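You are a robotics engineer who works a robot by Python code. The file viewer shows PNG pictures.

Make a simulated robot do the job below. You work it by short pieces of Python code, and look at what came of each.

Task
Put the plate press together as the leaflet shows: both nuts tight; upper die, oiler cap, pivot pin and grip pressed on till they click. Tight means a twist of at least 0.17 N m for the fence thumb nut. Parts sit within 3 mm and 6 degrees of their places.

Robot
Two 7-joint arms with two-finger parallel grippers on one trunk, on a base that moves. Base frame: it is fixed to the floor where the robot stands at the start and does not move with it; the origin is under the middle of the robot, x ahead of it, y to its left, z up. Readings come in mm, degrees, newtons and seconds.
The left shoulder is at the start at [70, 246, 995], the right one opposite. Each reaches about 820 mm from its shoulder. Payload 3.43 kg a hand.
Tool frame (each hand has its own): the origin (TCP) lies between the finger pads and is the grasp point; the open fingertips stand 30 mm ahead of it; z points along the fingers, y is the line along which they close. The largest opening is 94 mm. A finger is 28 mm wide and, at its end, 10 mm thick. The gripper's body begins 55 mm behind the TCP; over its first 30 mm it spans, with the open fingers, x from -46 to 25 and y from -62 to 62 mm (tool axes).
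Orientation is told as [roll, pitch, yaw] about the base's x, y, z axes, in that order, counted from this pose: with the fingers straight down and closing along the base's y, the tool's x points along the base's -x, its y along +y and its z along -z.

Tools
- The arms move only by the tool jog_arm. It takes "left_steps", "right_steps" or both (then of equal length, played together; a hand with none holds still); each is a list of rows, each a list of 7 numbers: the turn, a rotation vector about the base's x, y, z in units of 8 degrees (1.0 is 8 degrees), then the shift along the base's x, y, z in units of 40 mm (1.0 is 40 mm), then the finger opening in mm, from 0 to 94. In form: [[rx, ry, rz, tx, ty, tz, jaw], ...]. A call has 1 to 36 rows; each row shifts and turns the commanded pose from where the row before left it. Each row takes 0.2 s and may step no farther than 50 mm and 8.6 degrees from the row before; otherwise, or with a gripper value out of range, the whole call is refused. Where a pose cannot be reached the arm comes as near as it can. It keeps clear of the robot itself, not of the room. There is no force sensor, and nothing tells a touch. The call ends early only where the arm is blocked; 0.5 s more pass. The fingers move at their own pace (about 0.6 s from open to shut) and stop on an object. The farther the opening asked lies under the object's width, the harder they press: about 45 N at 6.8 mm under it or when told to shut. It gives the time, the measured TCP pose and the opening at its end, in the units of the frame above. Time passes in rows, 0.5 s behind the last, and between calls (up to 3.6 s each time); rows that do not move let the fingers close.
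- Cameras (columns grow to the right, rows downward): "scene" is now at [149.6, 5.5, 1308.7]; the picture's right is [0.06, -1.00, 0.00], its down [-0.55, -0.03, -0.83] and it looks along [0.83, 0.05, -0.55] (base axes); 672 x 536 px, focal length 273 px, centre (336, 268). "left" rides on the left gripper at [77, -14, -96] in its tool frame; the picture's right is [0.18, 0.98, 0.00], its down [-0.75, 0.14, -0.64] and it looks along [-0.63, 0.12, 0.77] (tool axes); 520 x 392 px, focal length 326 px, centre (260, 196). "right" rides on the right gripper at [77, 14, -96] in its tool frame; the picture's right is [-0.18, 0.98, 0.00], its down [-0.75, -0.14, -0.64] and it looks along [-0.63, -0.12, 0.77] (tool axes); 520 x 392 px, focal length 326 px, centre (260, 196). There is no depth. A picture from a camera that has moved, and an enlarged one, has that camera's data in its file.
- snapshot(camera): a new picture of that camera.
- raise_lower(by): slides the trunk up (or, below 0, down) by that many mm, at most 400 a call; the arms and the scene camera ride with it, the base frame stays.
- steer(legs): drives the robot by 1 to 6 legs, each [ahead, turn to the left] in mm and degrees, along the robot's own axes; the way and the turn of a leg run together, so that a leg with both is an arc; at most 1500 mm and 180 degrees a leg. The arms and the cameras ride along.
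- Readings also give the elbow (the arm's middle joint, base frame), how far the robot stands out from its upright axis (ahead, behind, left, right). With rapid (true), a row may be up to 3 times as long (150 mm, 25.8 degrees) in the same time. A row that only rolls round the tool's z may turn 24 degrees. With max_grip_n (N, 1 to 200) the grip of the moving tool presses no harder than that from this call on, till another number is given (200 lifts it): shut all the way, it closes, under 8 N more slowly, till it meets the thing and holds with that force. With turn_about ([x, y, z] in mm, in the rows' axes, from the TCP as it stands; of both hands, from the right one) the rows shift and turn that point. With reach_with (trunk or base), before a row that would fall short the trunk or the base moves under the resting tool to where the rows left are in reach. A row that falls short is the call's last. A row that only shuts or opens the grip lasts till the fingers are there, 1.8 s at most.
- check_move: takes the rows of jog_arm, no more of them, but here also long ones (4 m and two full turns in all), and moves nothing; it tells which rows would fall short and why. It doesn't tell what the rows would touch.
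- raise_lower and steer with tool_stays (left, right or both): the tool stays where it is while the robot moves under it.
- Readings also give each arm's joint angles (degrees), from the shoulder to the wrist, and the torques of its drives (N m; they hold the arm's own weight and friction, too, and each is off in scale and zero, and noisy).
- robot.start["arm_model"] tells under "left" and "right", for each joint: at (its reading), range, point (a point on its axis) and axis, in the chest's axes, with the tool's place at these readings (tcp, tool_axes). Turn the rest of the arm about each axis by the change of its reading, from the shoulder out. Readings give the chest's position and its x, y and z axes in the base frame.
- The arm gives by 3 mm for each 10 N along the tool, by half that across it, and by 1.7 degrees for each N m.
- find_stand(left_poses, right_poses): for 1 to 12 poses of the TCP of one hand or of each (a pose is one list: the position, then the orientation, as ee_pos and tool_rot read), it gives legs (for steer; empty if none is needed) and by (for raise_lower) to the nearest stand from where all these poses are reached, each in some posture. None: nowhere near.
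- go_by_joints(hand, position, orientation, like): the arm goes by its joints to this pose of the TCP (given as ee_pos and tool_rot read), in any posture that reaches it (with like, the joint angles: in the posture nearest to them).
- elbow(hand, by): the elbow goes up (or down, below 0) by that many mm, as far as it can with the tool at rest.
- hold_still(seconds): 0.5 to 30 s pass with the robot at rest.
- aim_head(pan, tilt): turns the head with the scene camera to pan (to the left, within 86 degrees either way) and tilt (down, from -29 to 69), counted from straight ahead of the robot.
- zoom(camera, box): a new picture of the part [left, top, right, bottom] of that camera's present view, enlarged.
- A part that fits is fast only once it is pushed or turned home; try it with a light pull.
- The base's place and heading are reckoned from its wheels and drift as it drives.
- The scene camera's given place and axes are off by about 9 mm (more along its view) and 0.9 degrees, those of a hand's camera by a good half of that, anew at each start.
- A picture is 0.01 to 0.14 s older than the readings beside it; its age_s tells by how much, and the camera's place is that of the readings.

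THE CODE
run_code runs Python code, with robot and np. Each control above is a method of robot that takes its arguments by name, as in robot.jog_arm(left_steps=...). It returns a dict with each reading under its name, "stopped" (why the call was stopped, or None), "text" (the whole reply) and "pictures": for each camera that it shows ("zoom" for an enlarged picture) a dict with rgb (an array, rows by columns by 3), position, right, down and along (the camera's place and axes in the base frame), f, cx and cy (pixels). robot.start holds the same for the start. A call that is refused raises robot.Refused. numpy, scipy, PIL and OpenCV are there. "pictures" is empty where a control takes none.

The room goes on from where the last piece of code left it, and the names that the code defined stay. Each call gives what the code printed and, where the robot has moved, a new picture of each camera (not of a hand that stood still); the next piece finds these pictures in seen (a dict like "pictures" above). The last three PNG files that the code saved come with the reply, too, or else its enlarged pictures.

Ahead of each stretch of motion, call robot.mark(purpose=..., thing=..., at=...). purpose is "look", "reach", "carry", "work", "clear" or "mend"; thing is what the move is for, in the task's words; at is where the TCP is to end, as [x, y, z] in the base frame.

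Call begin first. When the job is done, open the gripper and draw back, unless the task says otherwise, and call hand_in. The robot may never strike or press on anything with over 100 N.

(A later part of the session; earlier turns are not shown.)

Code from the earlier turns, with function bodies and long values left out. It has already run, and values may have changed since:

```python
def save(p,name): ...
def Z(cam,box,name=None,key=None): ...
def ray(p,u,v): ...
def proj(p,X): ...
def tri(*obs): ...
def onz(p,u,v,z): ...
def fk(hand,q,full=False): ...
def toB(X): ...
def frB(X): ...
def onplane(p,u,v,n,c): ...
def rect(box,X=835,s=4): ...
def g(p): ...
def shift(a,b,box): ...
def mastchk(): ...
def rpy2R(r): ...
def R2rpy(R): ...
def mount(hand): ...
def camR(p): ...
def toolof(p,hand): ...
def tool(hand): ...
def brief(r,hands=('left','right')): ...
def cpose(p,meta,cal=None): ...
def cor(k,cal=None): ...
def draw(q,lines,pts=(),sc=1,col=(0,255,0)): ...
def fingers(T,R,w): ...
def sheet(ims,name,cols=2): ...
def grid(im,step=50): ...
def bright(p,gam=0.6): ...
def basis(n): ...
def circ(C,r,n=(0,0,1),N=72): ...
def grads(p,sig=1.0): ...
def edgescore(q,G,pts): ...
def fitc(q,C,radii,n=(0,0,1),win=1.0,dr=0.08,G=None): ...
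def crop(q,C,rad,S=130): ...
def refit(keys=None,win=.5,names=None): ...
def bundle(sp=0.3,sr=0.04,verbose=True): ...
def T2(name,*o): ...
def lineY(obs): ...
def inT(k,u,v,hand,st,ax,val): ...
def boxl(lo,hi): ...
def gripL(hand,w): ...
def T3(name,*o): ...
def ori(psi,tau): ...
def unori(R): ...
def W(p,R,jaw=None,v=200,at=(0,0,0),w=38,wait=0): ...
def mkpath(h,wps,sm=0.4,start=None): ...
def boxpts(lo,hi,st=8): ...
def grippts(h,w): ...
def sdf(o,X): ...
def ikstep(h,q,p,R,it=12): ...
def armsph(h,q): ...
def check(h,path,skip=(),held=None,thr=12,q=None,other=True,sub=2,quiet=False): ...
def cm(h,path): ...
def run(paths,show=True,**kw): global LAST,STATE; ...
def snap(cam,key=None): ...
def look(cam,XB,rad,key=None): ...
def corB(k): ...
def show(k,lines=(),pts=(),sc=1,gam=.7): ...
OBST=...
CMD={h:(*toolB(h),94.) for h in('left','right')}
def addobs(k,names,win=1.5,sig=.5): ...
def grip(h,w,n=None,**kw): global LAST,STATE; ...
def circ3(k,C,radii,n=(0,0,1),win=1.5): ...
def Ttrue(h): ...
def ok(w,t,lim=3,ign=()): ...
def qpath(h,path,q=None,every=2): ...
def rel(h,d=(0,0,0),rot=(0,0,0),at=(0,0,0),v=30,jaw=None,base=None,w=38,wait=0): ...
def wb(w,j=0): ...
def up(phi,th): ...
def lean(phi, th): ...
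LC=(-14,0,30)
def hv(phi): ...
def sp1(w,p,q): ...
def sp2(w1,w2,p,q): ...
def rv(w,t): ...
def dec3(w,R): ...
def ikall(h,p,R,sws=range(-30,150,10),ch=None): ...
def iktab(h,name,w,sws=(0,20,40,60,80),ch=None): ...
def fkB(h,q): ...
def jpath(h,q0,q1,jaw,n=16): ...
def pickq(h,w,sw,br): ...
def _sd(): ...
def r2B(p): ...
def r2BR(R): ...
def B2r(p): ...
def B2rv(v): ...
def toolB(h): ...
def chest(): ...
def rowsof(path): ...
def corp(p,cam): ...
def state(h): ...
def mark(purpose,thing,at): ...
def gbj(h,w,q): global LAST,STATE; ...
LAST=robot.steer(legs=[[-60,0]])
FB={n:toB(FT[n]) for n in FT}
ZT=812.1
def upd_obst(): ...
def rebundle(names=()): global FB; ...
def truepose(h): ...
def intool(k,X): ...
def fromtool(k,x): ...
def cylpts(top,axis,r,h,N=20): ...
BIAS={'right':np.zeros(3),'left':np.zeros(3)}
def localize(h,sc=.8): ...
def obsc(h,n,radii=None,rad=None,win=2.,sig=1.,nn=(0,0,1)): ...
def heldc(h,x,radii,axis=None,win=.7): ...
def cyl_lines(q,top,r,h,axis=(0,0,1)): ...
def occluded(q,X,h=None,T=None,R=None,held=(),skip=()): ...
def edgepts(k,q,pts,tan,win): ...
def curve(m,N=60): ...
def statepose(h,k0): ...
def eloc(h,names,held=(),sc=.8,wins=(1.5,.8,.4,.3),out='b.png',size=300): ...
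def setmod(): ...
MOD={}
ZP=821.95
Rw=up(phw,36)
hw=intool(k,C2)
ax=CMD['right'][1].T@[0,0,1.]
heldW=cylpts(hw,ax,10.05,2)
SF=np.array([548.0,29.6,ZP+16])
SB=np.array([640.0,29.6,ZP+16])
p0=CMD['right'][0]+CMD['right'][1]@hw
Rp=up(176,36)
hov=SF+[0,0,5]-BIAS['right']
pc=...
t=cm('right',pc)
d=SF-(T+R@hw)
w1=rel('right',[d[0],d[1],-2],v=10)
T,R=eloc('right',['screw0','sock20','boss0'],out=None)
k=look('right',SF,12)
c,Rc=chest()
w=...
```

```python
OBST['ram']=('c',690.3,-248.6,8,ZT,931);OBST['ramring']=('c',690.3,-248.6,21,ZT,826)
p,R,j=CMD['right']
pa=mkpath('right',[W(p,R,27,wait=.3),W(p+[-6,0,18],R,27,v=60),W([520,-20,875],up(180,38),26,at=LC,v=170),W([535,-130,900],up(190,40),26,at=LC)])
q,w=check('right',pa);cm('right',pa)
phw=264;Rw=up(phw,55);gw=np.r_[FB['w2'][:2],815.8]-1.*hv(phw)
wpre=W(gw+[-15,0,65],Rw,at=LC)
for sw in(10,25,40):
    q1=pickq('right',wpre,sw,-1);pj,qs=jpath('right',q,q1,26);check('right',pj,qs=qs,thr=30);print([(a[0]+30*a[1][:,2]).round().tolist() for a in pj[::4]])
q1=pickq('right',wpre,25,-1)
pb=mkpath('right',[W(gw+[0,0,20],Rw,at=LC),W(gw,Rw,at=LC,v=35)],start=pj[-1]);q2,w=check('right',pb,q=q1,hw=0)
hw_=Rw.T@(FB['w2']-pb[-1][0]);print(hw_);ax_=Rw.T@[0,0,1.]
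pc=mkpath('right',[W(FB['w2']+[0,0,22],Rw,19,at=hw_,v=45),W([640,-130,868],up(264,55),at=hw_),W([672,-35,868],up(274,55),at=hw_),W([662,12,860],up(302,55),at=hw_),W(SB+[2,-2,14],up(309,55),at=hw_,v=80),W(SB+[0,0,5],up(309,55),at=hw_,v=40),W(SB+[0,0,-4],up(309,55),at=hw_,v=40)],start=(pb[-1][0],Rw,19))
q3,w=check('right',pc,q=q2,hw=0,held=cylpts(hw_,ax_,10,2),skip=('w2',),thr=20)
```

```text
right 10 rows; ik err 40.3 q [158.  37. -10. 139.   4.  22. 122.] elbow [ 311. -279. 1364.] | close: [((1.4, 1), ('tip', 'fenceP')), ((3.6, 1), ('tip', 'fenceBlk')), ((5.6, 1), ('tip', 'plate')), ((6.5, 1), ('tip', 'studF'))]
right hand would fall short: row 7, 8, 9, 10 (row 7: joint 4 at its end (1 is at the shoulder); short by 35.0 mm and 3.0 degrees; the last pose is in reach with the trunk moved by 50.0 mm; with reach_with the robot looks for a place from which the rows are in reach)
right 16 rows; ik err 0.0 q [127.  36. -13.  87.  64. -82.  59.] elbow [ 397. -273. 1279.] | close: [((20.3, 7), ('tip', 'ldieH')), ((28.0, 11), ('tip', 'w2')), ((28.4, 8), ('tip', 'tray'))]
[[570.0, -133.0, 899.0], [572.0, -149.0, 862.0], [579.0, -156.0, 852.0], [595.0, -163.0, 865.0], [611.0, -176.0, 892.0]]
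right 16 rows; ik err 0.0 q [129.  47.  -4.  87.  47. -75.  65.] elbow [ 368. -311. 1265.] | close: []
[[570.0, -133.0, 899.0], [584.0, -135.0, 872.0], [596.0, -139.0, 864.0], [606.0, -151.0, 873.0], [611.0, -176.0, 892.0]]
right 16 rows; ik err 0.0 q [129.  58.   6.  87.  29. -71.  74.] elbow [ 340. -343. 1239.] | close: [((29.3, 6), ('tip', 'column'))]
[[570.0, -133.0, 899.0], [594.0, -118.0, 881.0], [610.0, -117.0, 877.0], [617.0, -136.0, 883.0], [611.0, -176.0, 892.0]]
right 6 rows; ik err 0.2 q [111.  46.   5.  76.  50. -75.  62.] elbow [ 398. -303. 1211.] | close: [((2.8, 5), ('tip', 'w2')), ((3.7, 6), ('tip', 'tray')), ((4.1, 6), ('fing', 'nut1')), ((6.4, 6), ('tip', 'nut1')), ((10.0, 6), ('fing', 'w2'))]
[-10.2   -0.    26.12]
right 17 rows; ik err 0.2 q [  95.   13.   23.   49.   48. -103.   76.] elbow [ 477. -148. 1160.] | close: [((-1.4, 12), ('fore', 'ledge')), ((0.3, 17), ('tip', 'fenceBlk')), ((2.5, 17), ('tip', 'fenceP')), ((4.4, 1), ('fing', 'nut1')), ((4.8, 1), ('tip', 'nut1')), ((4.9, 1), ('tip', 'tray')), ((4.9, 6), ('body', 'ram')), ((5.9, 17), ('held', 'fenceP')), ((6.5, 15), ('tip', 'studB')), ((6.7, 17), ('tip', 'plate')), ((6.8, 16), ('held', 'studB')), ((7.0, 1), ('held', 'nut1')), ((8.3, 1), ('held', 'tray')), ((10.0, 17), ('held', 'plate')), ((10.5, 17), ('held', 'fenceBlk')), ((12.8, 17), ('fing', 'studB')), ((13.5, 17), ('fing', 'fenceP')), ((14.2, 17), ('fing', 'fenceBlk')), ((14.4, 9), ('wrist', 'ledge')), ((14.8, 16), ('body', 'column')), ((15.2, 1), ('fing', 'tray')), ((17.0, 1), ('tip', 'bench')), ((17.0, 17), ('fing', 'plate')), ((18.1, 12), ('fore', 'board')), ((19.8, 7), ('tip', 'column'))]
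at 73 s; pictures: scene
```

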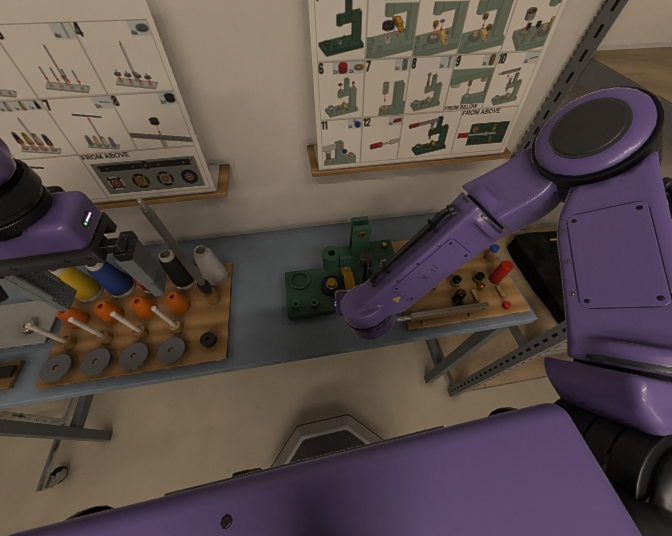

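```python
pa=mkpath('right',[W(p,R,27,wait=.3),W(p+[-6,0,18],R,27,v=60),W([528,-10,872],up(176,26),26,at=LC,v=170),W([538,-80,880],up(178,20),26,at=LC),W([560,-140,895],up(195,25),26,at=LC)])
q,w=check('right',pa);t=cm('right',pa)
phw=262;thw=58;Rw=up(phw,thw);gw=np.r_[FB['w2'][:2],816.2]-1.*hv(phw)
wpre=W(gw+[-8,0,50],Rw,at=LC);q1=pickq('right',wpre,35,-1);pj,qs=jpath('right',q,q1,26);_,wj=check('right',pj,qs=qs,thr=30)
pb=mkpath('right',[W(gw+[0,0,20],Rw,at=LC),W(gw,Rw,at=LC,v=35)],start=pj[-1]);q2,_=check('right',pb,q=q1,hw=0)
hw_=Rw.T@(FB['w2']-pb[-1][0]);ax_=Rw.T@[0,0,1.]
def toback(h_,R0_,start=None,hz=5,zc=850,p0=None):
    return mkpath('right',[W(p0+[0,0,20],R0_,at=h_,v=45),W([628,-130,zc+6],up(260,thw),at=h_,v=160),W([655,-75,zc+4],up(264,thw),at=h_,v=160),W([674,-20,zc],up(278,thw),at=h_,v=160),W([662,14,zc],up(302,thw),at=h_,v=120),W(SB+[4,-4,hz+5]-BIAS['right'],up(307,thw),at=h_,v=80),W(SB+[0,0,hz]-BIAS['right'],up(307,thw),at=h_,v=40)],start=start)
pc=toback(hw_,Rw,(pb[-1][0],Rw,19),p0=FB['w2']);q3,_=check('right',pc,q=q2,hw=0,held=cylpts(hw_,ax_,10,2),skip=('w2',),thr=16)
if ok(w,t,lim=1,ign=['fenceP']) and ok(wj,t,lim=15):
    mark('reach','second washer',W(gw,Rw,at=LC)['p']);r=run({'right':pa})
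    pj,qs=jpath('right',LAST['right_joint angles'],q1,26);_,wj=check('right',pj,qs=qs,thr=30)
    if ok(wj,t,lim=15): gbj('right',wpre,q1)
    ks=look('scene',[570,30,835],40);show(ks).save('a.png')
```

```text
right 11 rows; ik err 0.1 q [158.  55.   0. 133.  65.  37.  44.] elbow [ 288. -338. 1308.] | close: [((1.4, 1), ('tip', 'fenceP')), ((3.6, 1), ('tip', 'fenceBlk')), ((5.5, 8), ('tip', 'column')), ((5.6, 1), ('tip', 'plate')), ((6.5, 1), ('tip', 'studF')), ((9.9, 8), ('fing', 'column')), ((10.1, 5), ('cam', 'cheeks'))]
every row is in reach
right 16 rows; ik err 0.0 q [123.  55.   6.  83.  39. -73.  69.] elbow [ 355. -335. 1231.] | close: [((9.9, 13), ('body', 'ram')), ((28.5, 16), ('wrist', 'shelf'))]
right 6 rows; ik err 0.2 q [109.  53.  14.  75.  43. -74.  65.] elbow [ 378. -325. 1194.] | close: [((2.8, 5), ('tip', 'w2')), ((2.8, 6), ('fing', 'nut1')), ((4.1, 6), ('tip', 'tray')), ((5.3, 6), ('tip', 'nut1')), ((10.2, 6), ('fing', 'w2'))]
right 16 rows; ik err 0.2 q [  93.   17.   31.   50.   43. -103.   80.] elbow [ 474. -166. 1154.] | close: [((0.7, 9), ('wrist', 'ram')), ((3.3, 16), ('tip', 'fenceBlk')), ((3.7, 1), ('fing', 'nut1')), ((3.7, 1), ('tip', 'nut1')), ((5.3, 1), ('tip', 'tray')), ((6.4, 15), ('held', 'studB')), ((6.5, 15), ('tip', 'studB')), ((7.0, 1), ('held', 'nut1')), ((8.2, 1), ('held', 'tray')), ((10.4, 16), ('held', 'fenceBlk')), ((11.2, 13), ('fore', 'ledge')), ((11.2, 16), ('tip', 'fenceP')), ((14.2, 16), ('held', 'fenceP')), ((14.8, 1), ('fing', 'tray')), ((14.9, 16), ('body', 'column')), ((15.4, 16), ('tip', 'plate')), ((15.8, 8), ('fing', 'column'))]
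at 73 s; pictures: scene
```

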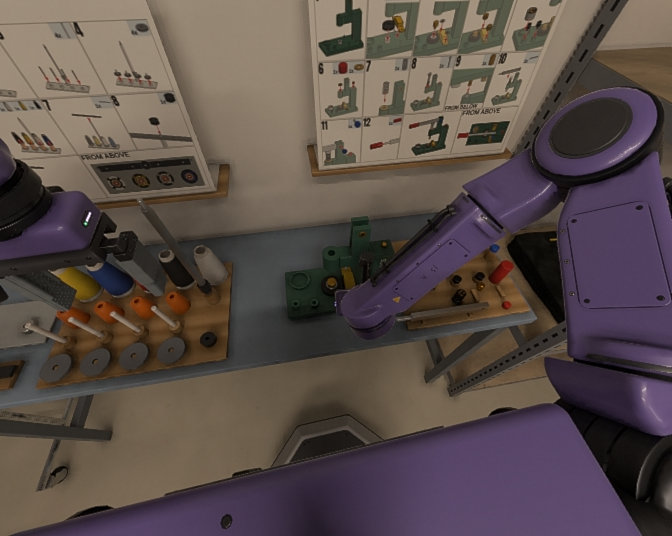

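```python
pa=mkpath('right',[W(p,R,27,wait=.3),W(p+[-6,0,18],R,27,v=60),W([525,-10,872],up(176,27),26,at=LC,v=170),W([532,-85,876],up(178,20),26,at=LC),W([556,-145,895],up(195,25),26,at=LC)])
q,w=check('right',pa);t=cm('right',pa)
wpre=W(gw+[-14,0,50],up(250,thw),at=LC);q1=pickq('right',wpre,30,-1);pj,qs=jpath('right',q,q1,26);_,wj=check('right',pj,qs=qs,thr=30)
def toback(h_,R0_,start=None,hz=5,zc=851,p0=None):
    return mkpath('right',[W(p0+[0,0,20],R0_,at=h_,v=45),W([630,-125,zc+6],up(258,thw),at=h_,v=160),W([660,-70,zc+6],up(260,thw),at=h_,v=160),W([684,-5,zc+5],up(268,thw),at=h_,v=160),W([682,20,zc+2],up(285,thw),at=h_,v=160),W([660,20,zc],up(302,thw),at=h_,v=120),W(SB+[4,-3,hz+5]-BIAS['right'],up(307,thw),at=h_,v=80),W(SB+[0,0,hz]-BIAS['right'],up(307,thw),at=h_,v=40)],start=start)
pc=toback(hw_,Rw,(pb[-1][0],Rw,19),p0=FB['w2']);q3,_=check('right',pc,q=q2,hw=0,held=cylpts(hw_,ax_,10,2),skip=('w2','tray','nut1'),thr=16)
if ok(w,t,lim=1,ign=['fenceP']) and ok(wj,t,lim=15):
    mark('reach','second washer',W(gw,Rw,at=LC)['p']);r=run({'right':pa})
    pj,qs=jpath('right',LAST['right_joint angles'],q1,26);_,wj=check('right',pj,qs=qs,thr=30)
    if ok(wj,t,lim=15): gbj('right',wpre,q1)
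    ks=look('scene',[570,30,835],40);show(ks).save('a.png')
```

```text
right 11 rows; ik err 0.1 q [160.  54.  -2. 134.  65.  36.  44.] elbow [ 283. -337. 1313.] | close: [((1.4, 1), ('tip', 'fenceP')), ((3.6, 1), ('tip', 'fenceBlk')), ((5.6, 1), ('tip', 'plate')), ((6.5, 1), ('tip', 'studF')), ((11.5, 8), ('tip', 'column'))]
every row is in reach
right 16 rows; ik err 0.0 q [133.  54.  -6.  94.  49. -61.  59.] elbow [ 342. -335. 1258.] | close: []
right 18 rows; ik err 0.3 q [  93.   17.   31.   50.   43. -103.   80.] elbow [ 474. -167. 1153.] | close: [((3.3, 18), ('tip', 'fenceBlk')), ((6.2, 17), ('tip', 'studB')), ((6.5, 17), ('held', 'studB')), ((10.4, 18), ('held', 'fenceBlk')), ((10.8, 15), ('fore', 'ledge')), ((11.2, 18), ('tip', 'fenceP')), ((11.7, 10), ('body', 'column')), ((14.2, 18), ('held', 'fenceP')), ((14.7, 9), ('wrist', 'ram')), ((15.4, 18), ('tip', 'plate'))]
t 76.2 chest z 1163.7
right cmd [ 556.  -145.   928.1] [ 15. -25.   0.] err cam [-3.4 -0.1  0.2] ee [-1.8 -0.4  0.6] [-0.1 -0.3 -0.1] grip 25.7 q [161, 54, -3, 134, 64, 36, 44] elbow [ 280. -340. 1312.]
right 16 rows; ik err 0.0 q [133.  54.  -6.  94.  49. -61.  59.] elbow [ 341. -335. 1258.] | close: []
t 78.6 None
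right cmd [ 604.8 -201.   894. ] [ 70. -58.   0.] err cam [-1.3  0.6 -2. ] ee [ 0.3  0.2 -1.4] [ 0.1 -0.  -0.2] grip 25.7 q [134, 54, -6, 95, 48, -61, 60] elbow [ 336. -340. 1254.]
at 79 s; pictures: scene, right, a.png
```

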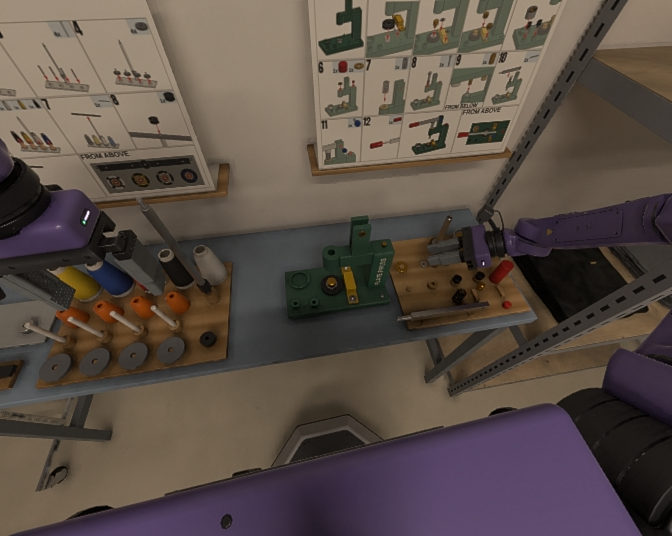

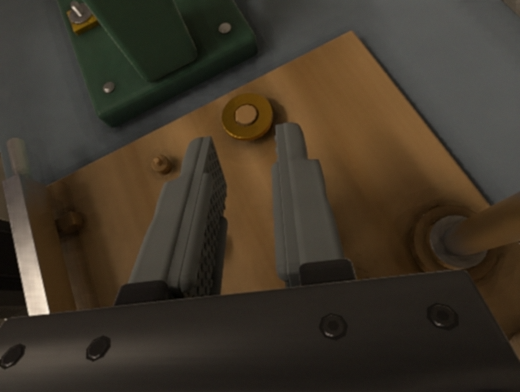

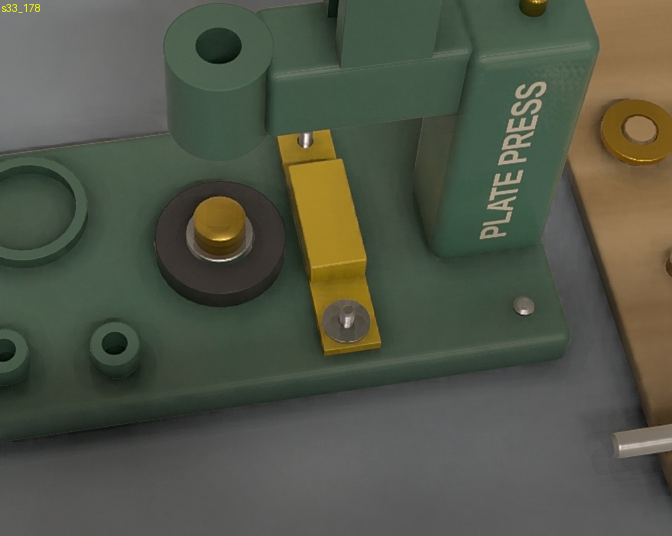

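```python
BIAS['right']=np.array([-.6,.5,-1.]);MOD['screwB']=('c',np.array([2*594.0-FB['screw'][0],FB['screw'][1],FB['screw'][2]]),4.42)
T,R=eloc('right',['bwash0','screw0','screwB','studF']);BIAS['right']=T-CMD['right'][0]
gw=np.r_[FB['w2'][:2],816.0]-1.*hv(phw)
pb=mkpath('right',[W(gw+[0,0,18]-BIAS['right'],Rw,at=LC,v=80),W(gw+[0,0,8]-BIAS['right'],Rw,at=LC,v=35)],sm=.3);q,w=check('right',pb)
r=run({'right':pb})
T,R=eloc('right',['bwash0','w20','w21','screwB'],out='c.png');BIAS['right']=T-CMD['right'][0]
k=look('right',FB['w2'],16);show(k,[circ(FB['w2'],10.05)]).save('a.png')
```

```text
right eloc true-cmd [-1.11  0.28 -1.19] [ 0.15 -0.01 -0.08] prior chi2 3.6 {'bwash0': (57, 0.13), 'screw0': (59, 0.05), 'screwB': (59, 0.08), 'studF': (10, 0.14)}
right 6 rows; ik err 0.3 q [112.  49.   8.  76.  49. -76.  63.] elbow [ 386. -316. 1207.] | close: [((4.4, 6), ('tip', 'w2')), ((10.2, 6), ('fing', 'nut1')), ((10.2, 6), ('tip', 'nut1'))]
t 80.2 chest z 1161.9
right cmd [ 623.6 -202.2  853. ] [ 82. -58.   0.] err cam [-2.3  1.6 -0.3] ee [-0.1  1.6  0.6] [ 0.3  0.1 -0.2] grip 25.7 q [112, 49, 8, 77, 49, -76, 63] elbow [ 385. -315. 1207.]
screwB hidden
right eloc true-cmd [-1.54  1.19 -0.59] [ 0.18  0.05 -0.17] prior chi2 6.8 {'bwash0': (45, 0.1), 'w20': (35, 0.06), 'w21': (59, 0.07)}
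at 80 s; pictures: scene, right, b.png, c.png, a.png
```

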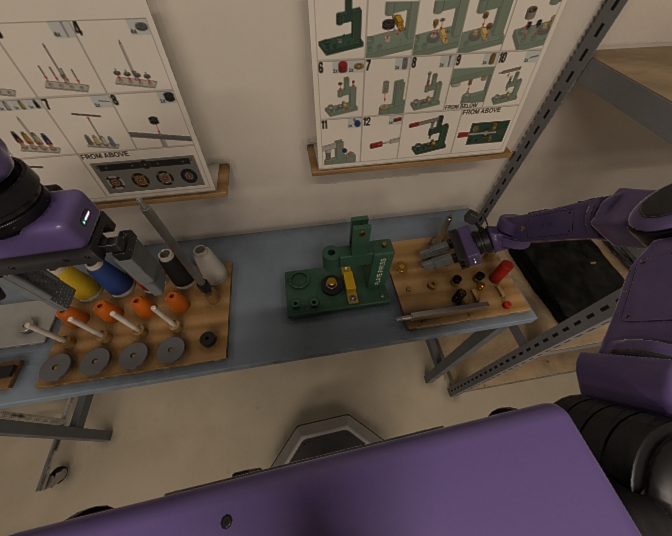

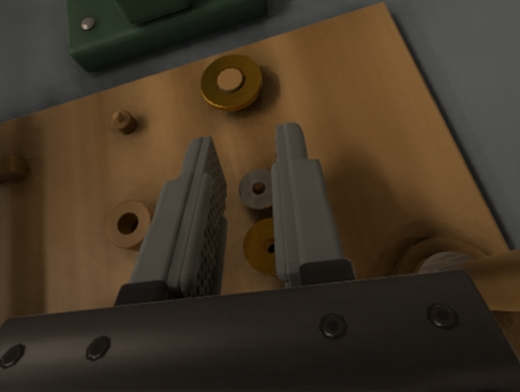

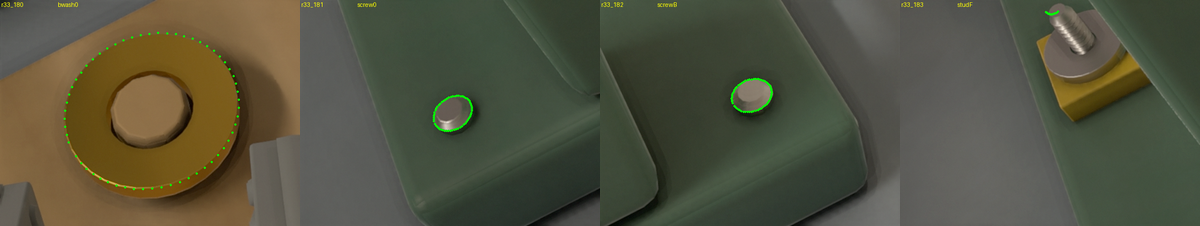

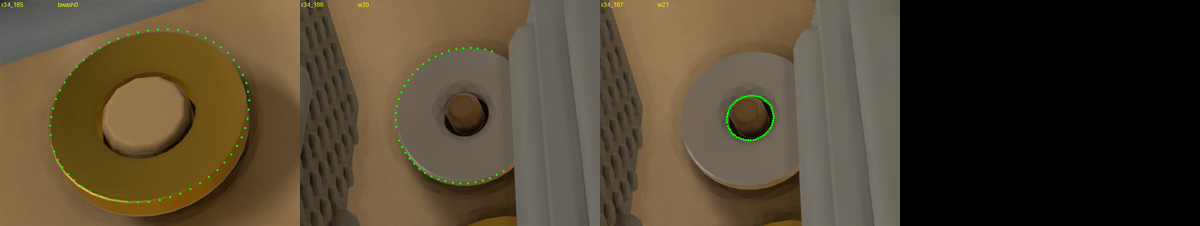

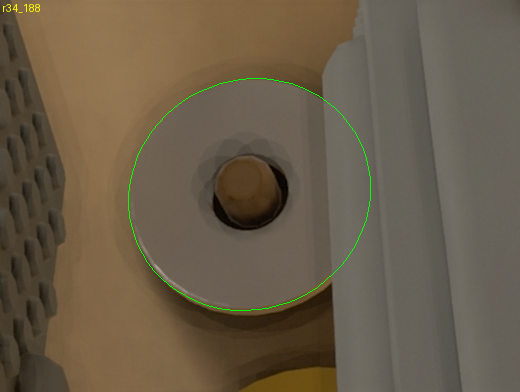

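```python
gw=np.r_[FB['w2'][:2],815.8]-1.5*hv(phw)
r=run({'right':mkpath('right',[W(gw-BIAS['right'],Rw,at=LC,v=25)],sm=.2)},show=False);grip('right',0,n=20)
T,R=eloc('right',['bwash0','screw0'],out=None)
k=look('right',FB['w2'],14);C2,r2,sc_=circ3(k,FB['w2'],[10.05,3.3],win=1.2);print(C2-FB['w2'],r2);show(k,[circ(C2,r) for r in r2],sc=1.2).save('a.png');hw=intool(k,C2);print(hw)
```

```text
t 81.9 None
right cmd [ 624.1 -202.6  844.2] [ 82. -58.  -0.] err cam [-1.3  0.8  0.9] ee [ 0.1 -0.2  0.2] [-0.1  0.  -0.2] grip 18.7 q [110, 49, 8, 75, 50, -76, 63] elbow [ 386. -315. 1199.]
right eloc true-cmd [-0.88  0.5   0.07] [-0.04  0.03 -0.18] prior chi2 5.1 {'bwash0': (57, 0.07), 'screw0': (59, 0.06)}
[ 0.66 -0.11  0.  ] [10.05  3.28]
[-10.5   -0.13  26.75]
at 82 s; pictures: scene, right, a.png
```

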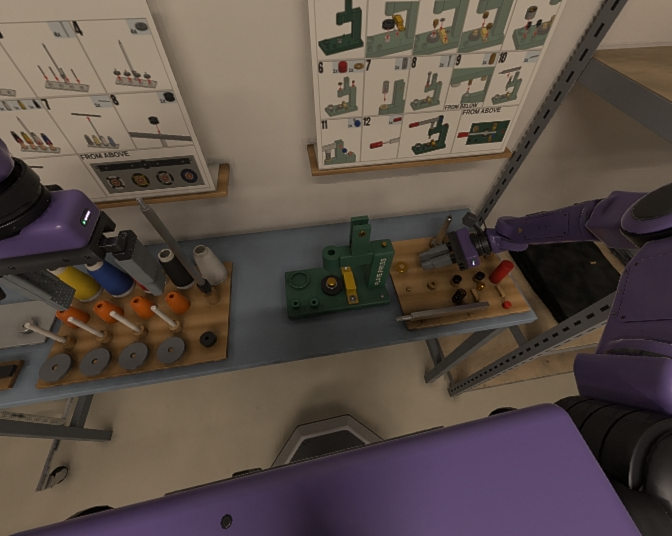

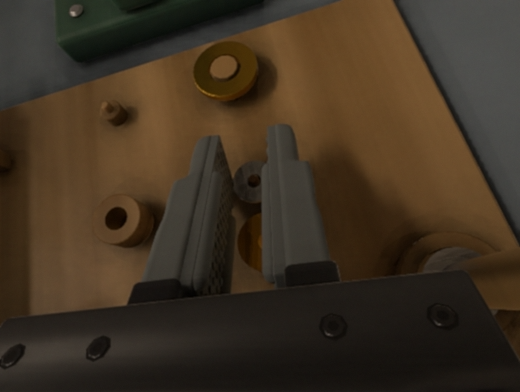

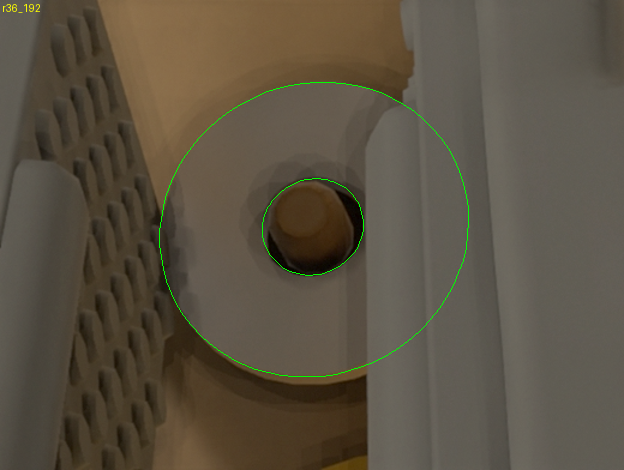

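```python
ax=CMD['right'][1].T@[0,0,1.];heldW=cylpts(hw,ax,10.05,2);OBST['w2H']=('c',*FB['w2'][:2],6,ZT,824);OBST.pop('w2',None);BIAS['right']=np.array([-.8,.5,-.3])
p0=CMD['right'][0]+CMD['right'][1]@hw;pc=toback(hw,Rw,p0=p0)
q,w=check('right',pc,held=heldW,thr=16);t=cm('right',pc)
if ok(w,t,lim=2,ign=['tray','w2H']):
    mark('carry','second washer',pc[-1][0]-[0,0,10]);r=run({'right':pc})
    T,R=eloc('right',['guideB','screwB','studB','studF','boss0','ring0','ring1','sock10','sock20'],held=[(hw+[0,0,0],ax,0,0)]);print('washer',T+R@hw,SB)
    k=look('right',SB,12);show(k,[circ(T+R@hw,3.35),circ(SB,2)],sc=1.2).save('a.png')
```

```text
right 17 rows; ik err 0.2 q [  94.   15.   26.   49.   48. -104.   79.] elbow [ 475. -160. 1157.] | close: [((1.7, 2), ('tip', 'w2H')), ((2.4, 1), ('held', 'w2H')), ((3.9, 1), ('fing', 'nut1')), ((4.0, 1), ('tip', 'nut1')), ((4.9, 17), ('tip', 'fenceBlk')), ((5.5, 1), ('tip', 'tray')), ((6.0, 17), ('tip', 'studB')), ((6.5, 2), ('held', 'nut1')), ((7.2, 17), ('held', 'studB')), ((8.2, 1), ('held', 'tray')), ((9.3, 14), ('fore', 'ledge')), ((11.1, 1), ('fing', 'w2H')), ((11.4, 17), ('held', 'fenceBlk')), ((11.7, 9), ('body', 'column')), ((12.5, 17), ('tip', 'fenceP')), ((14.8, 9), ('wrist', 'ram')), ((15.0, 1), ('fing', 'tray')), ((15.2, 17), ('held', 'fenceP')), ((16.0, 2), ('body', 'ram'))]
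every row is in reach
t 85.6 chest z 1161.9
right cmd [651.2  15.5 866.3] [127. -58.   0.] err cam [-0.7  0.6  1.6] ee [-1.1  0.3  0.3] [-0.1  0.  -0.1] grip 18.7 q [95, 16, 27, 50, 47, -104, 79] elbow [ 473. -164. 1156.]
guideB hidden
screwB hidden
sock10 hidden
sock20 hidden
right eloc true-cmd [-1.14 -0.07  1.16] [-0.03  0.07 -0.03] prior chi2 5.6 {'studB': (22, 0.03), 'studF': (59, 0.03), 'boss0': (41, 0.09), 'ring0': (27, 0.07), 'ring1': (27, 0.09)}
washer [639.64  29.02 844.42] [640.    29.6  837.95]
at 86 s; pictures: scene, right, b.png, a.png
```

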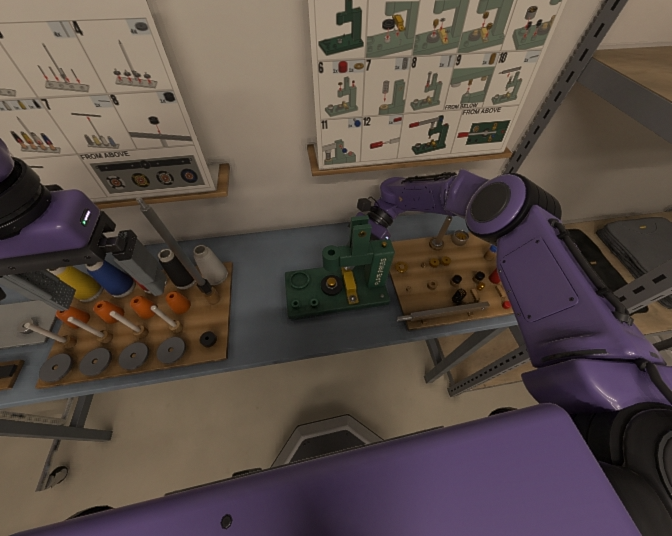

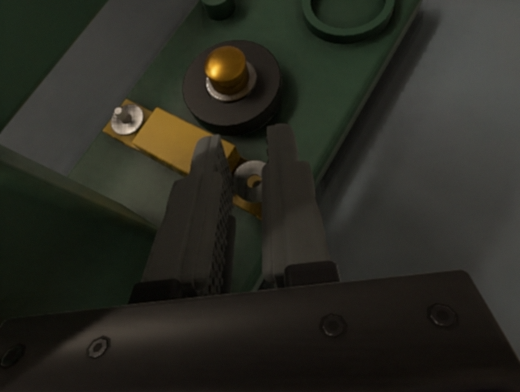

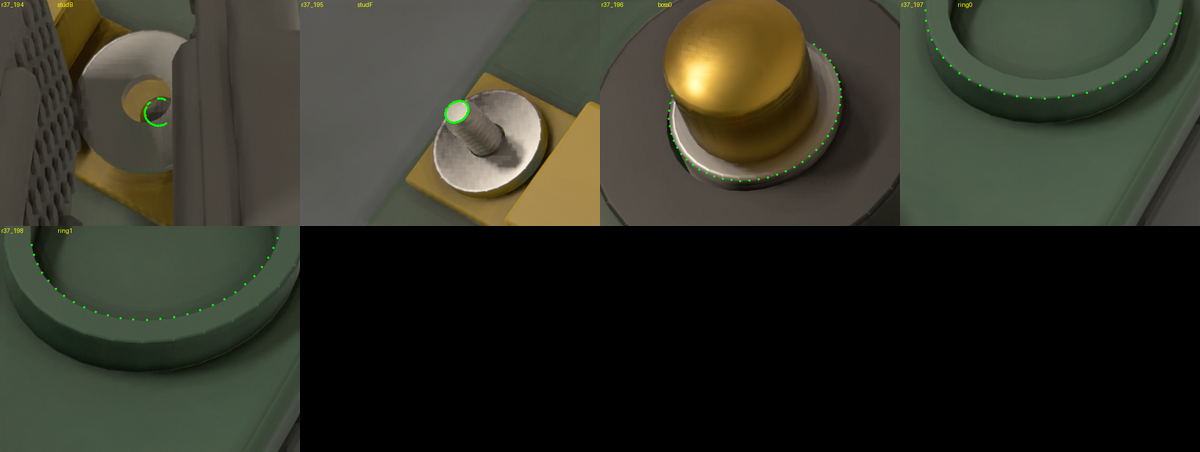

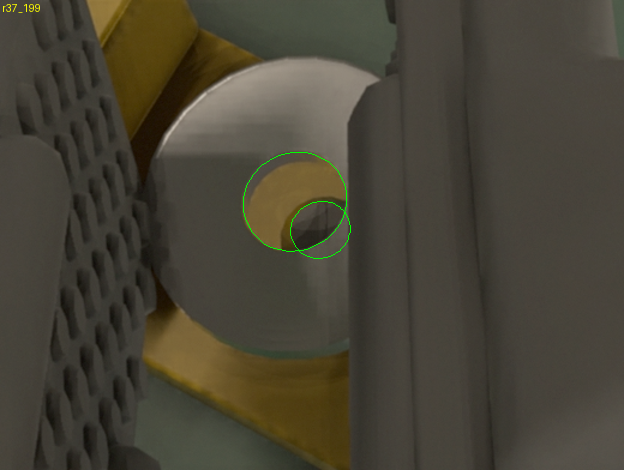

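```python
d=SB-(T+R@hw);BIAS['right']=T-CMD['right'][0]
r=run({'right':mkpath('right',[rel('right',[d[0]+.2,d[1],-3.4],v=10)],sm=.2)})
T,R=eloc('right',['studF','boss0','ring0','ring1'],out=None);print('washer',T+R@hw,SB)
k=look('right',SB,8);show(k,[circ(T+R@hw,3.3),circ(SB,2),circ(SB-[0,0,1],3)],sc=1.4,gam=.55).save('a.png')
```

```text
t 86.5 chest z 1161.9
right cmd [651.8  16.1 862.9] [127. -58.   0.] err cam [-1.2  0.3 -0.6] ee [-0.  -0.4  0.6] [ 0.   0.  -0.2] grip 18.7 q [94, 16, 27, 49, 47, -104, 79] elbow [ 472. -157. 1154.]
right eloc true-cmd [-0.36 -0.27  1.09] [ 0.02  0.02 -0.16] prior chi2 7.6 {'studF': (59, 0.03), 'boss0': (41, 0.13), 'ring0': (24, 0.07), 'ring1': (24, 0.07)}
washer [641.03  29.44 840.95] [640.    29.6  837.95]
at 86 s; pictures: scene, right, a.png
```

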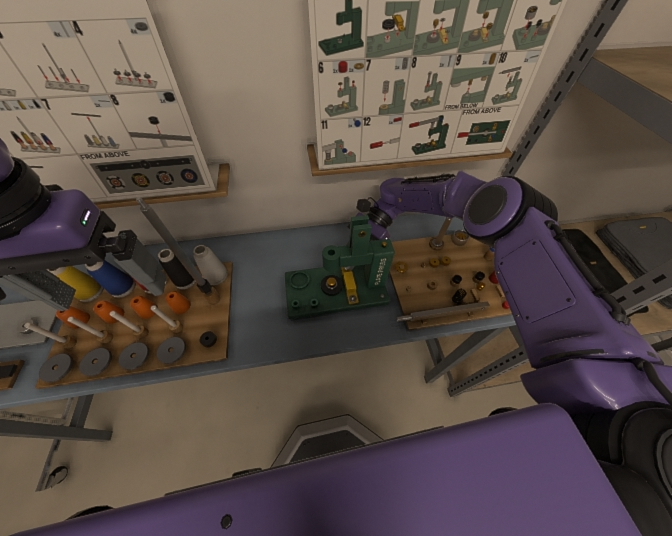

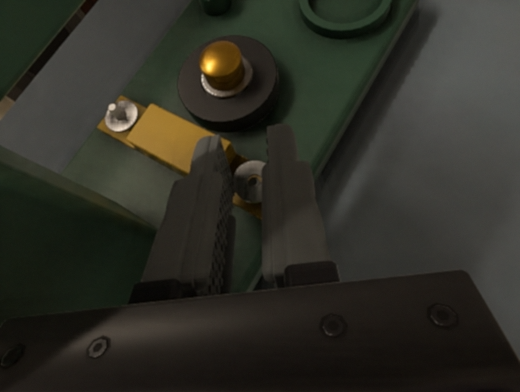

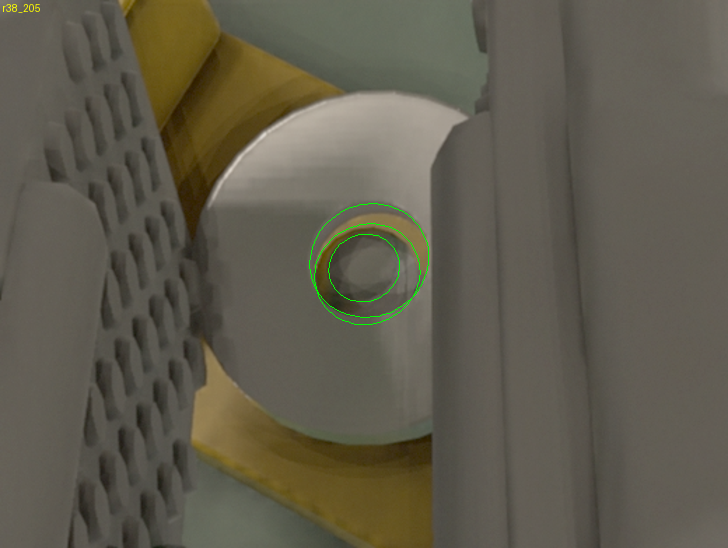

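```python
BIAS['right']=T-CMD['right'][0]
w1=rel('right',[-.75,.15,-.6],v=5);r=run({'right':mkpath('right',[w1,rel('right',[0,0,-6.6],base=wb(w1),v=12)],sm=.2)})
T,R=eloc('right',['studF','boss0','ring0','ring1','studB'],out=None);print('washer',T+R@hw,SB)
k=look('right',SB,8);show(k,[circ(T+R@hw,3.3),circ(SB,2)],sc=1.2,gam=.55).save('a.png')
```

```text
t 88.0 chest z 1161.9
right cmd [651.   16.2 855.7] [127. -58.   0.] err cam [ 0.2  0.9 -0.9] ee [ 0.8 -0.2  0.1] [-0.1  0.1 -0.2] grip 18.7 q [92, 15, 27, 47, 47, -104, 78] elbow [ 475. -158. 1148.]
right eloc true-cmd [-0.1   0.02  0.36] [-0.07  0.1  -0.15] prior chi2 6.7 {'studF': (59, 0.02), 'boss0': (41, 0.08), 'ring0': (18, 0.08), 'ring1': (15, 0.1), 'studB': (57, 0.03)}
washer [640.51  29.85 833.02] [640.    29.6  837.95]
at 88 s; pictures: scene, right, a.png
```

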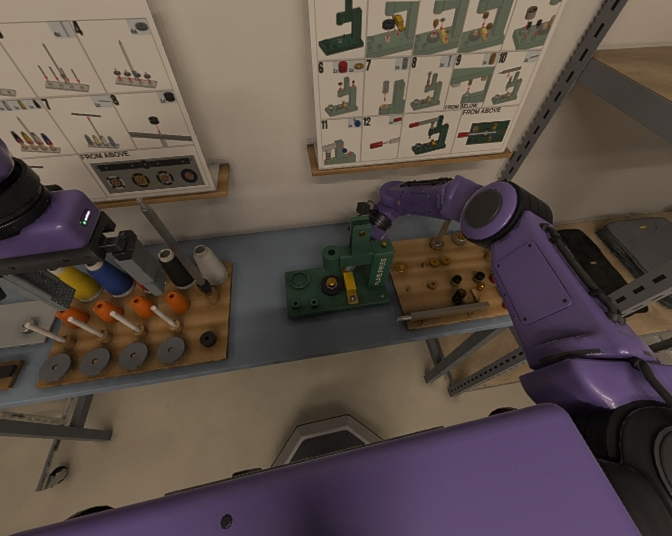

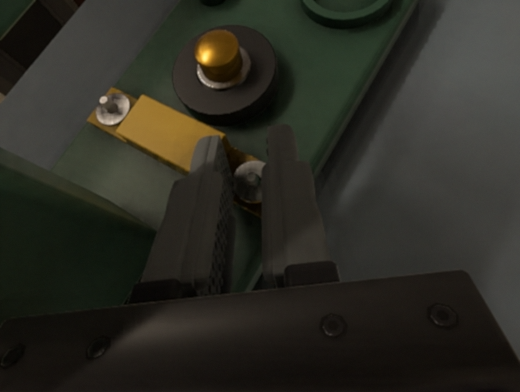

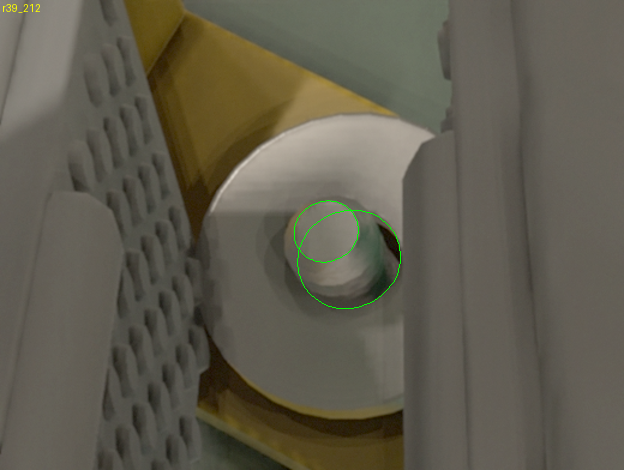

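```python
OBST['washF']=('c',548,29.6,10,ZP+4,ZP+6);OBST['washB']=('c',640,29.6,10,ZP+4,ZP+6)
def clear(h,w,jaw,skip=(),thr=15):
    G=grippts(h,jaw);out={}
    for n,X in G.items():
        X=X@w['R'].T+w['p']
        for on,o in OBST.items():
            if on in skip: continue
            d=sdf(o,X).min()
            if d<thr: out[n,on]=round(float(d),1)
    for on,o in OBST.items():
        d=sdf(o,(w['p']-190*w['R'][:,2])[None])[0]-50
        if d<thr: out['wrist',on]=round(float(d),1)
    return sorted((v,k) for k,v in out.items())[:3]
for th_ in(42,50,58):
    for ph in(115,125,135,215,225,235,245):
        w=W(np.r_[SF[:2],834.5]+1*hv(ph),up(ph,th_),at=LC);s=[(sw,round(m)) for sw,q,m in ikall('right',w['p'],w['R'],[20,40,60]) if q[5]>0]
        print(th_,ph,clear('right',w,30,skip=('studF','washF','fenceP','plate')),s)
```

```text
42 115 [(-2.8, ('body', 'guide')), (-1.9, ('tip', 'fenceBlk')), (13.2, ('tip', 'dringP'))] [(20, 7), (40, 21), (60, 32)]
42 125 [(0.6, ('tip', 'fenceBlk')), (3.8, ('body', 'guide')), (12.3, ('tip', 'dringP'))] [(20, 8), (40, 22), (60, 33)]
42 135 [(1.7, ('tip', 'fenceBlk')), (12.1, ('tip', 'dringP')), (13.6, ('body', 'guide'))] [(20, 9), (40, 24), (60, 28)]
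42 215 [(3.9, ('tip', 'fenceBlk'))] [(20, 9), (40, 9), (60, 9)]
42 225 [(1.7, ('tip', 'fenceBlk')), (9.5, ('body', 'column')), (10.8, ('cam', 'cheeks'))] [(20, 11), (40, 11), (60, 11)]
42 235 [(0.3, ('body', 'column')), (0.8, ('tip', 'fenceBlk')), (6.2, ('cam', 'cheeks'))] [(20, 14), (40, 14), (60, 14)]
42 245 [(-6.0, ('body', 'column')), (-1.9, ('tip', 'fenceBlk')), (2.3, ('cam', 'cheeks'))] [(20, 0), (40, 18), (60, 18)]
50 115 [(-1.5, ('tip', 'fenceBlk')), (3.6, ('body', 'guide')), (12.6, ('tip', 'dringP'))] [(20, 3), (40, 16), (60, 27)]
50 125 [(1.0, ('tip', 'fenceBlk')), (12.2, ('tip', 'dringP')), (13.8, ('fing', 'dringP'))] [(20, 3), (40, 17), (60, 29)]
50 135 [(2.6, ('tip', 'fenceBlk')), (12.1, ('tip', 'dringP'))] [(20, 4), (40, 19), (60, 30)]
50 215 [(5.5, ('tip', 'fenceBlk'))] [(20, 8), (40, 8), (60, 8)]
50 225 [(2.6, ('tip', 'fenceBlk'))] [(20, 10), (40, 10), (60, 10)]
50 235 [(1.2, ('tip', 'fenceBlk')), (7.2, ('body', 'column')), (13.9, ('fing', 'column'))] [(20, 14), (40, 14), (60, 14)]
50 245 [(-3.2, ('body', 'column')), (-1.5, ('tip', 'fenceBlk')), (9.3, ('fing', 'column'))] [(20, 6), (40, 11), (60, 18)]
58 115 [(-1.2, ('tip', 'fenceBlk')), (10.9, ('fing', 'dringP')), (12.0, ('tip', 'dringP'))] [(40, 12), (60, 23)]
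58 125 [(1.3, ('tip', 'fenceBlk')), (12.0, ('tip', 'dringP')), (12.1, ('fing', 'dringP'))] [(40, 12), (60, 24)]
58 135 [(3.6, ('tip', 'fenceBlk')), (12.1, ('tip', 'dringP')), (14.8, ('fing', 'dringP'))] [(40, 14), (60, 26)]
58 215 [(6.9, ('tip', 'fenceBlk'))] [(20, 8), (40, 8), (60, 8)]
58 225 [(3.6, ('tip', 'fenceBlk'))] [(20, 11), (40, 11), (60, 11)]
58 235 [(1.5, ('tip', 'fenceBlk')), (13.7, ('body', 'column')), (13.9, ('fing', 'column'))] [(20, 15), (40, 15), (60, 15)]
58 245 [(-1.2, ('tip', 'fenceBlk')), (1.6, ('body', 'column')), (9.3, ('fing', 'column'))] [(20, 11), (40, 10), (60, 3)]
at 88 s; pictures: none, as the robot has not moved
```

```python
def fromback(jaw,first=(3,-4,12)):
    p,R,j=CMD['right'];zc=848
    return [W(p,R,jaw,wait=.3),W(p+first,R,jaw,v=50),W([662,18,zc],up(302,thw),at=LC,v=100),W([683,20,zc+2],up(285,thw),at=LC,v=160),W([684,-5,zc+5],up(268,thw),at=LC,v=160),W([660,-70,zc+8],up(260,thw),30,at=LC,v=170),W([620,-130,875],up(250,54),31,at=LC,v=170)]
pa=mkpath('right',fromback(23.5)+[W([592,-170,890],up(235,48),31,at=LC)]);q,w=check('right',pa,thr=16);t=cm('right',pa)
phn=132;thn=50;Rn=up(phn,thn);gn=np.r_[FB['nut1'][:2],817.6]+1*hv(phn)
for ph_,dz in((132,50),(150,55),(160,60)):
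  for sw in(10,30):
    wpre=W(gn+[-5,0,dz],up(ph_,thn),at=LC);q1=pickq('right',wpre,sw,1);pj,qs=jpath('right',q,q1,31);_,wj=check('right',pj,qs=qs,thr=30)
pb=mkpath('right',[W(gn+[0,0,20],Rn,at=LC),W(gn,Rn,at=LC,v=35)],start=pj[-1]);q2,_=check('right',pb,q=q1,hw=0)
```

```text
right 17 rows; ik err 0.2 q [155.  50. -19. 116.  45. -32.  59.] elbow [ 299. -330. 1312.] | close: [((0.0, 1), ('tip', 'washB')), ((0.5, 2), ('tip', 'fenceBlk')), ((1.9, 1), ('tip', 'fenceP')), ((5.6, 1), ('tip', 'studB')), ((6.0, 1), ('tip', 'plate')), ((8.5, 5), ('fore', 'ledge')), ((11.7, 13), ('tip', 'column')), ((11.8, 1), ('fing', 'washB')), ((12.1, 10), ('body', 'column')), ((12.4, 1), ('fing', 'fenceP')), ((12.5, 1), ('fing', 'studB')), ((12.9, 12), ('fing', 'column')), ((13.9, 1), ('fing', 'fenceBlk')), ((15.5, 1), ('fing', 'plate'))]
every row is in reach
right 16 rows; ik err 0.0 q [134.   9.   4. 123.  41.  59. 146.] elbow [ 418. -143. 1338.] | close: [((28.1, 10), ('tip', 'nut1'))]
right 16 rows; ik err 0.0 q [131.  28.  12. 123.  31.  75. 129.] elbow [ 408. -227. 1311.] | close: [((22.2, 10), ('tip', 'nut1')), ((23.4, 9), ('tip', 'w2H')), ((24.4, 9), ('tip', 'nut2'))]
right 16 rows; ik err 0.0 q [138.  15.  -3. 129.  15.  55. 150.] elbow [ 402. -173. 1349.] | close: [((25.2, 11), ('tip', 'nut1')), ((28.4, 8), ('tip', 'nut2'))]
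right 16 rows; ik err 0.0 q [137.  34.   4. 129.  12.  66. 129.] elbow [ 381. -258. 1320.] | close: [((20.5, 8), ('tip', 'nut1')), ((22.5, 11), ('tip', 'w2H')), ((22.9, 9), ('tip', 'nut2'))]
right 16 rows; ik err 0.0 q [140.  18.  -7. 131.  -0.  52. 153.] elbow [ 390. -191. 1355.] | close: [((23.9, 7), ('tip', 'ldieH')), ((24.9, 8), ('tip', 'bd1')), ((28.3, 11), ('tip', 'nut1'))]
right 16 rows; ik err 0.0 q [142.  37.  -2. 131.   3.  58. 129.] elbow [ 360. -275. 1326.] | close: [((23.9, 7), ('tip', 'nut1')), ((25.9, 9), ('tip', 'nut2')), ((26.6, 7), ('tip', 'ldieH')), ((29.0, 11), ('tip', 'w2H'))]
right 9 rows; ik err 0.3 q [120.  27.  14. 117.  25.  76. 133.] elbow [ 433. -224. 1268.] | close: [((3.2, 7), ('tip', 'nut1')), ((4.5, 9), ('tip', 'w2H')), ((5.2, 9), ('fing', 'w2H')), ((5.5, 9), ('tip', 'tray')), ((5.8, 9), ('tip', 'nut2')), ((9.5, 9), ('fing', 'nut1'))]
at 88 s; pictures: scene
```

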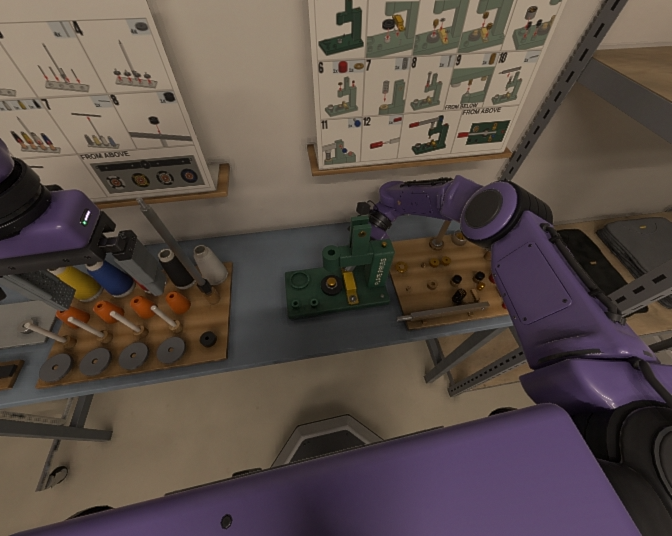

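```python
wp_=fromback(23.5);wp_[0]=rel('right',[0,0,1],jaw=23.5,wait=.3)
pa=mkpath('right',wp_+[W([592,-170,892],up(235,48),31,at=LC)])
mark('clear','second washer',pa[-1][0]);r=run({'right':pa})
wpre=W(gn+[-3,2,52],Rn,at=LC);q1=pickq('right',wpre,15,1);pj,qs=jpath('right',LAST['right_joint angles'],q1,31);_,wj=check('right',pj,qs=qs,thr=30)
if ok(wj,'every',lim=15):
    mark('reach','front thumb nut',W(gn,Rn,at=LC)['p']);gbj('right',wpre,q1)
    BIAS['right']=np.array([-.6,.5,-.5]);T,R=eloc('right',['nut10','nut11','nut20','nut21','bwash0']);BIAS['right']=T-CMD['right'][0]
ks=look('scene',[600,30,835],40);show(ks).save('a.png')
```

```text
t 92.0 chest z 1163.7
right cmd [ 584.6 -180.6  922.5] [ 55. -48.   0.] err cam [0.1 1.3 1.3] ee [0.9 1.5 1.1] [ 0.2  0.1 -0.2] grip 31.0 q [154, 49, -18, 116, 47, -33, 57] elbow [ 304. -326. 1314.]
right 16 rows; ik err 0.0 q [133.  14.   6. 122.  39.  63. 141.] elbow [ 416. -163. 1335.] | close: [((27.6, 10), ('tip', 'nut1')), ((29.1, 10), ('tip', 'w2H'))]
t 94.3 None
right cmd [ 611.3 -201.2  899.6] [312. -50.   0.] err cam [-0.3  1.7 -0.4] ee [ 0.4  0.7 -0.1] [ 0.2 -0.1 -0.1] grip 31.0 q [133, 14, 6, 122, 39, 63, 141] elbow [ 418. -165. 1334.]
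nut20 hidden
bwash0 hidden
right eloc true-cmd [-1.2   1.35 -0.61] [ 0.15 -0.05 -0.1 ] prior chi2 5.0 {'nut10': (59, 0.05), 'nut11': (43, 0.02), 'nut21': (15, 0.02)}
at 94 s; pictures: scene, right, b.png, a.png
```

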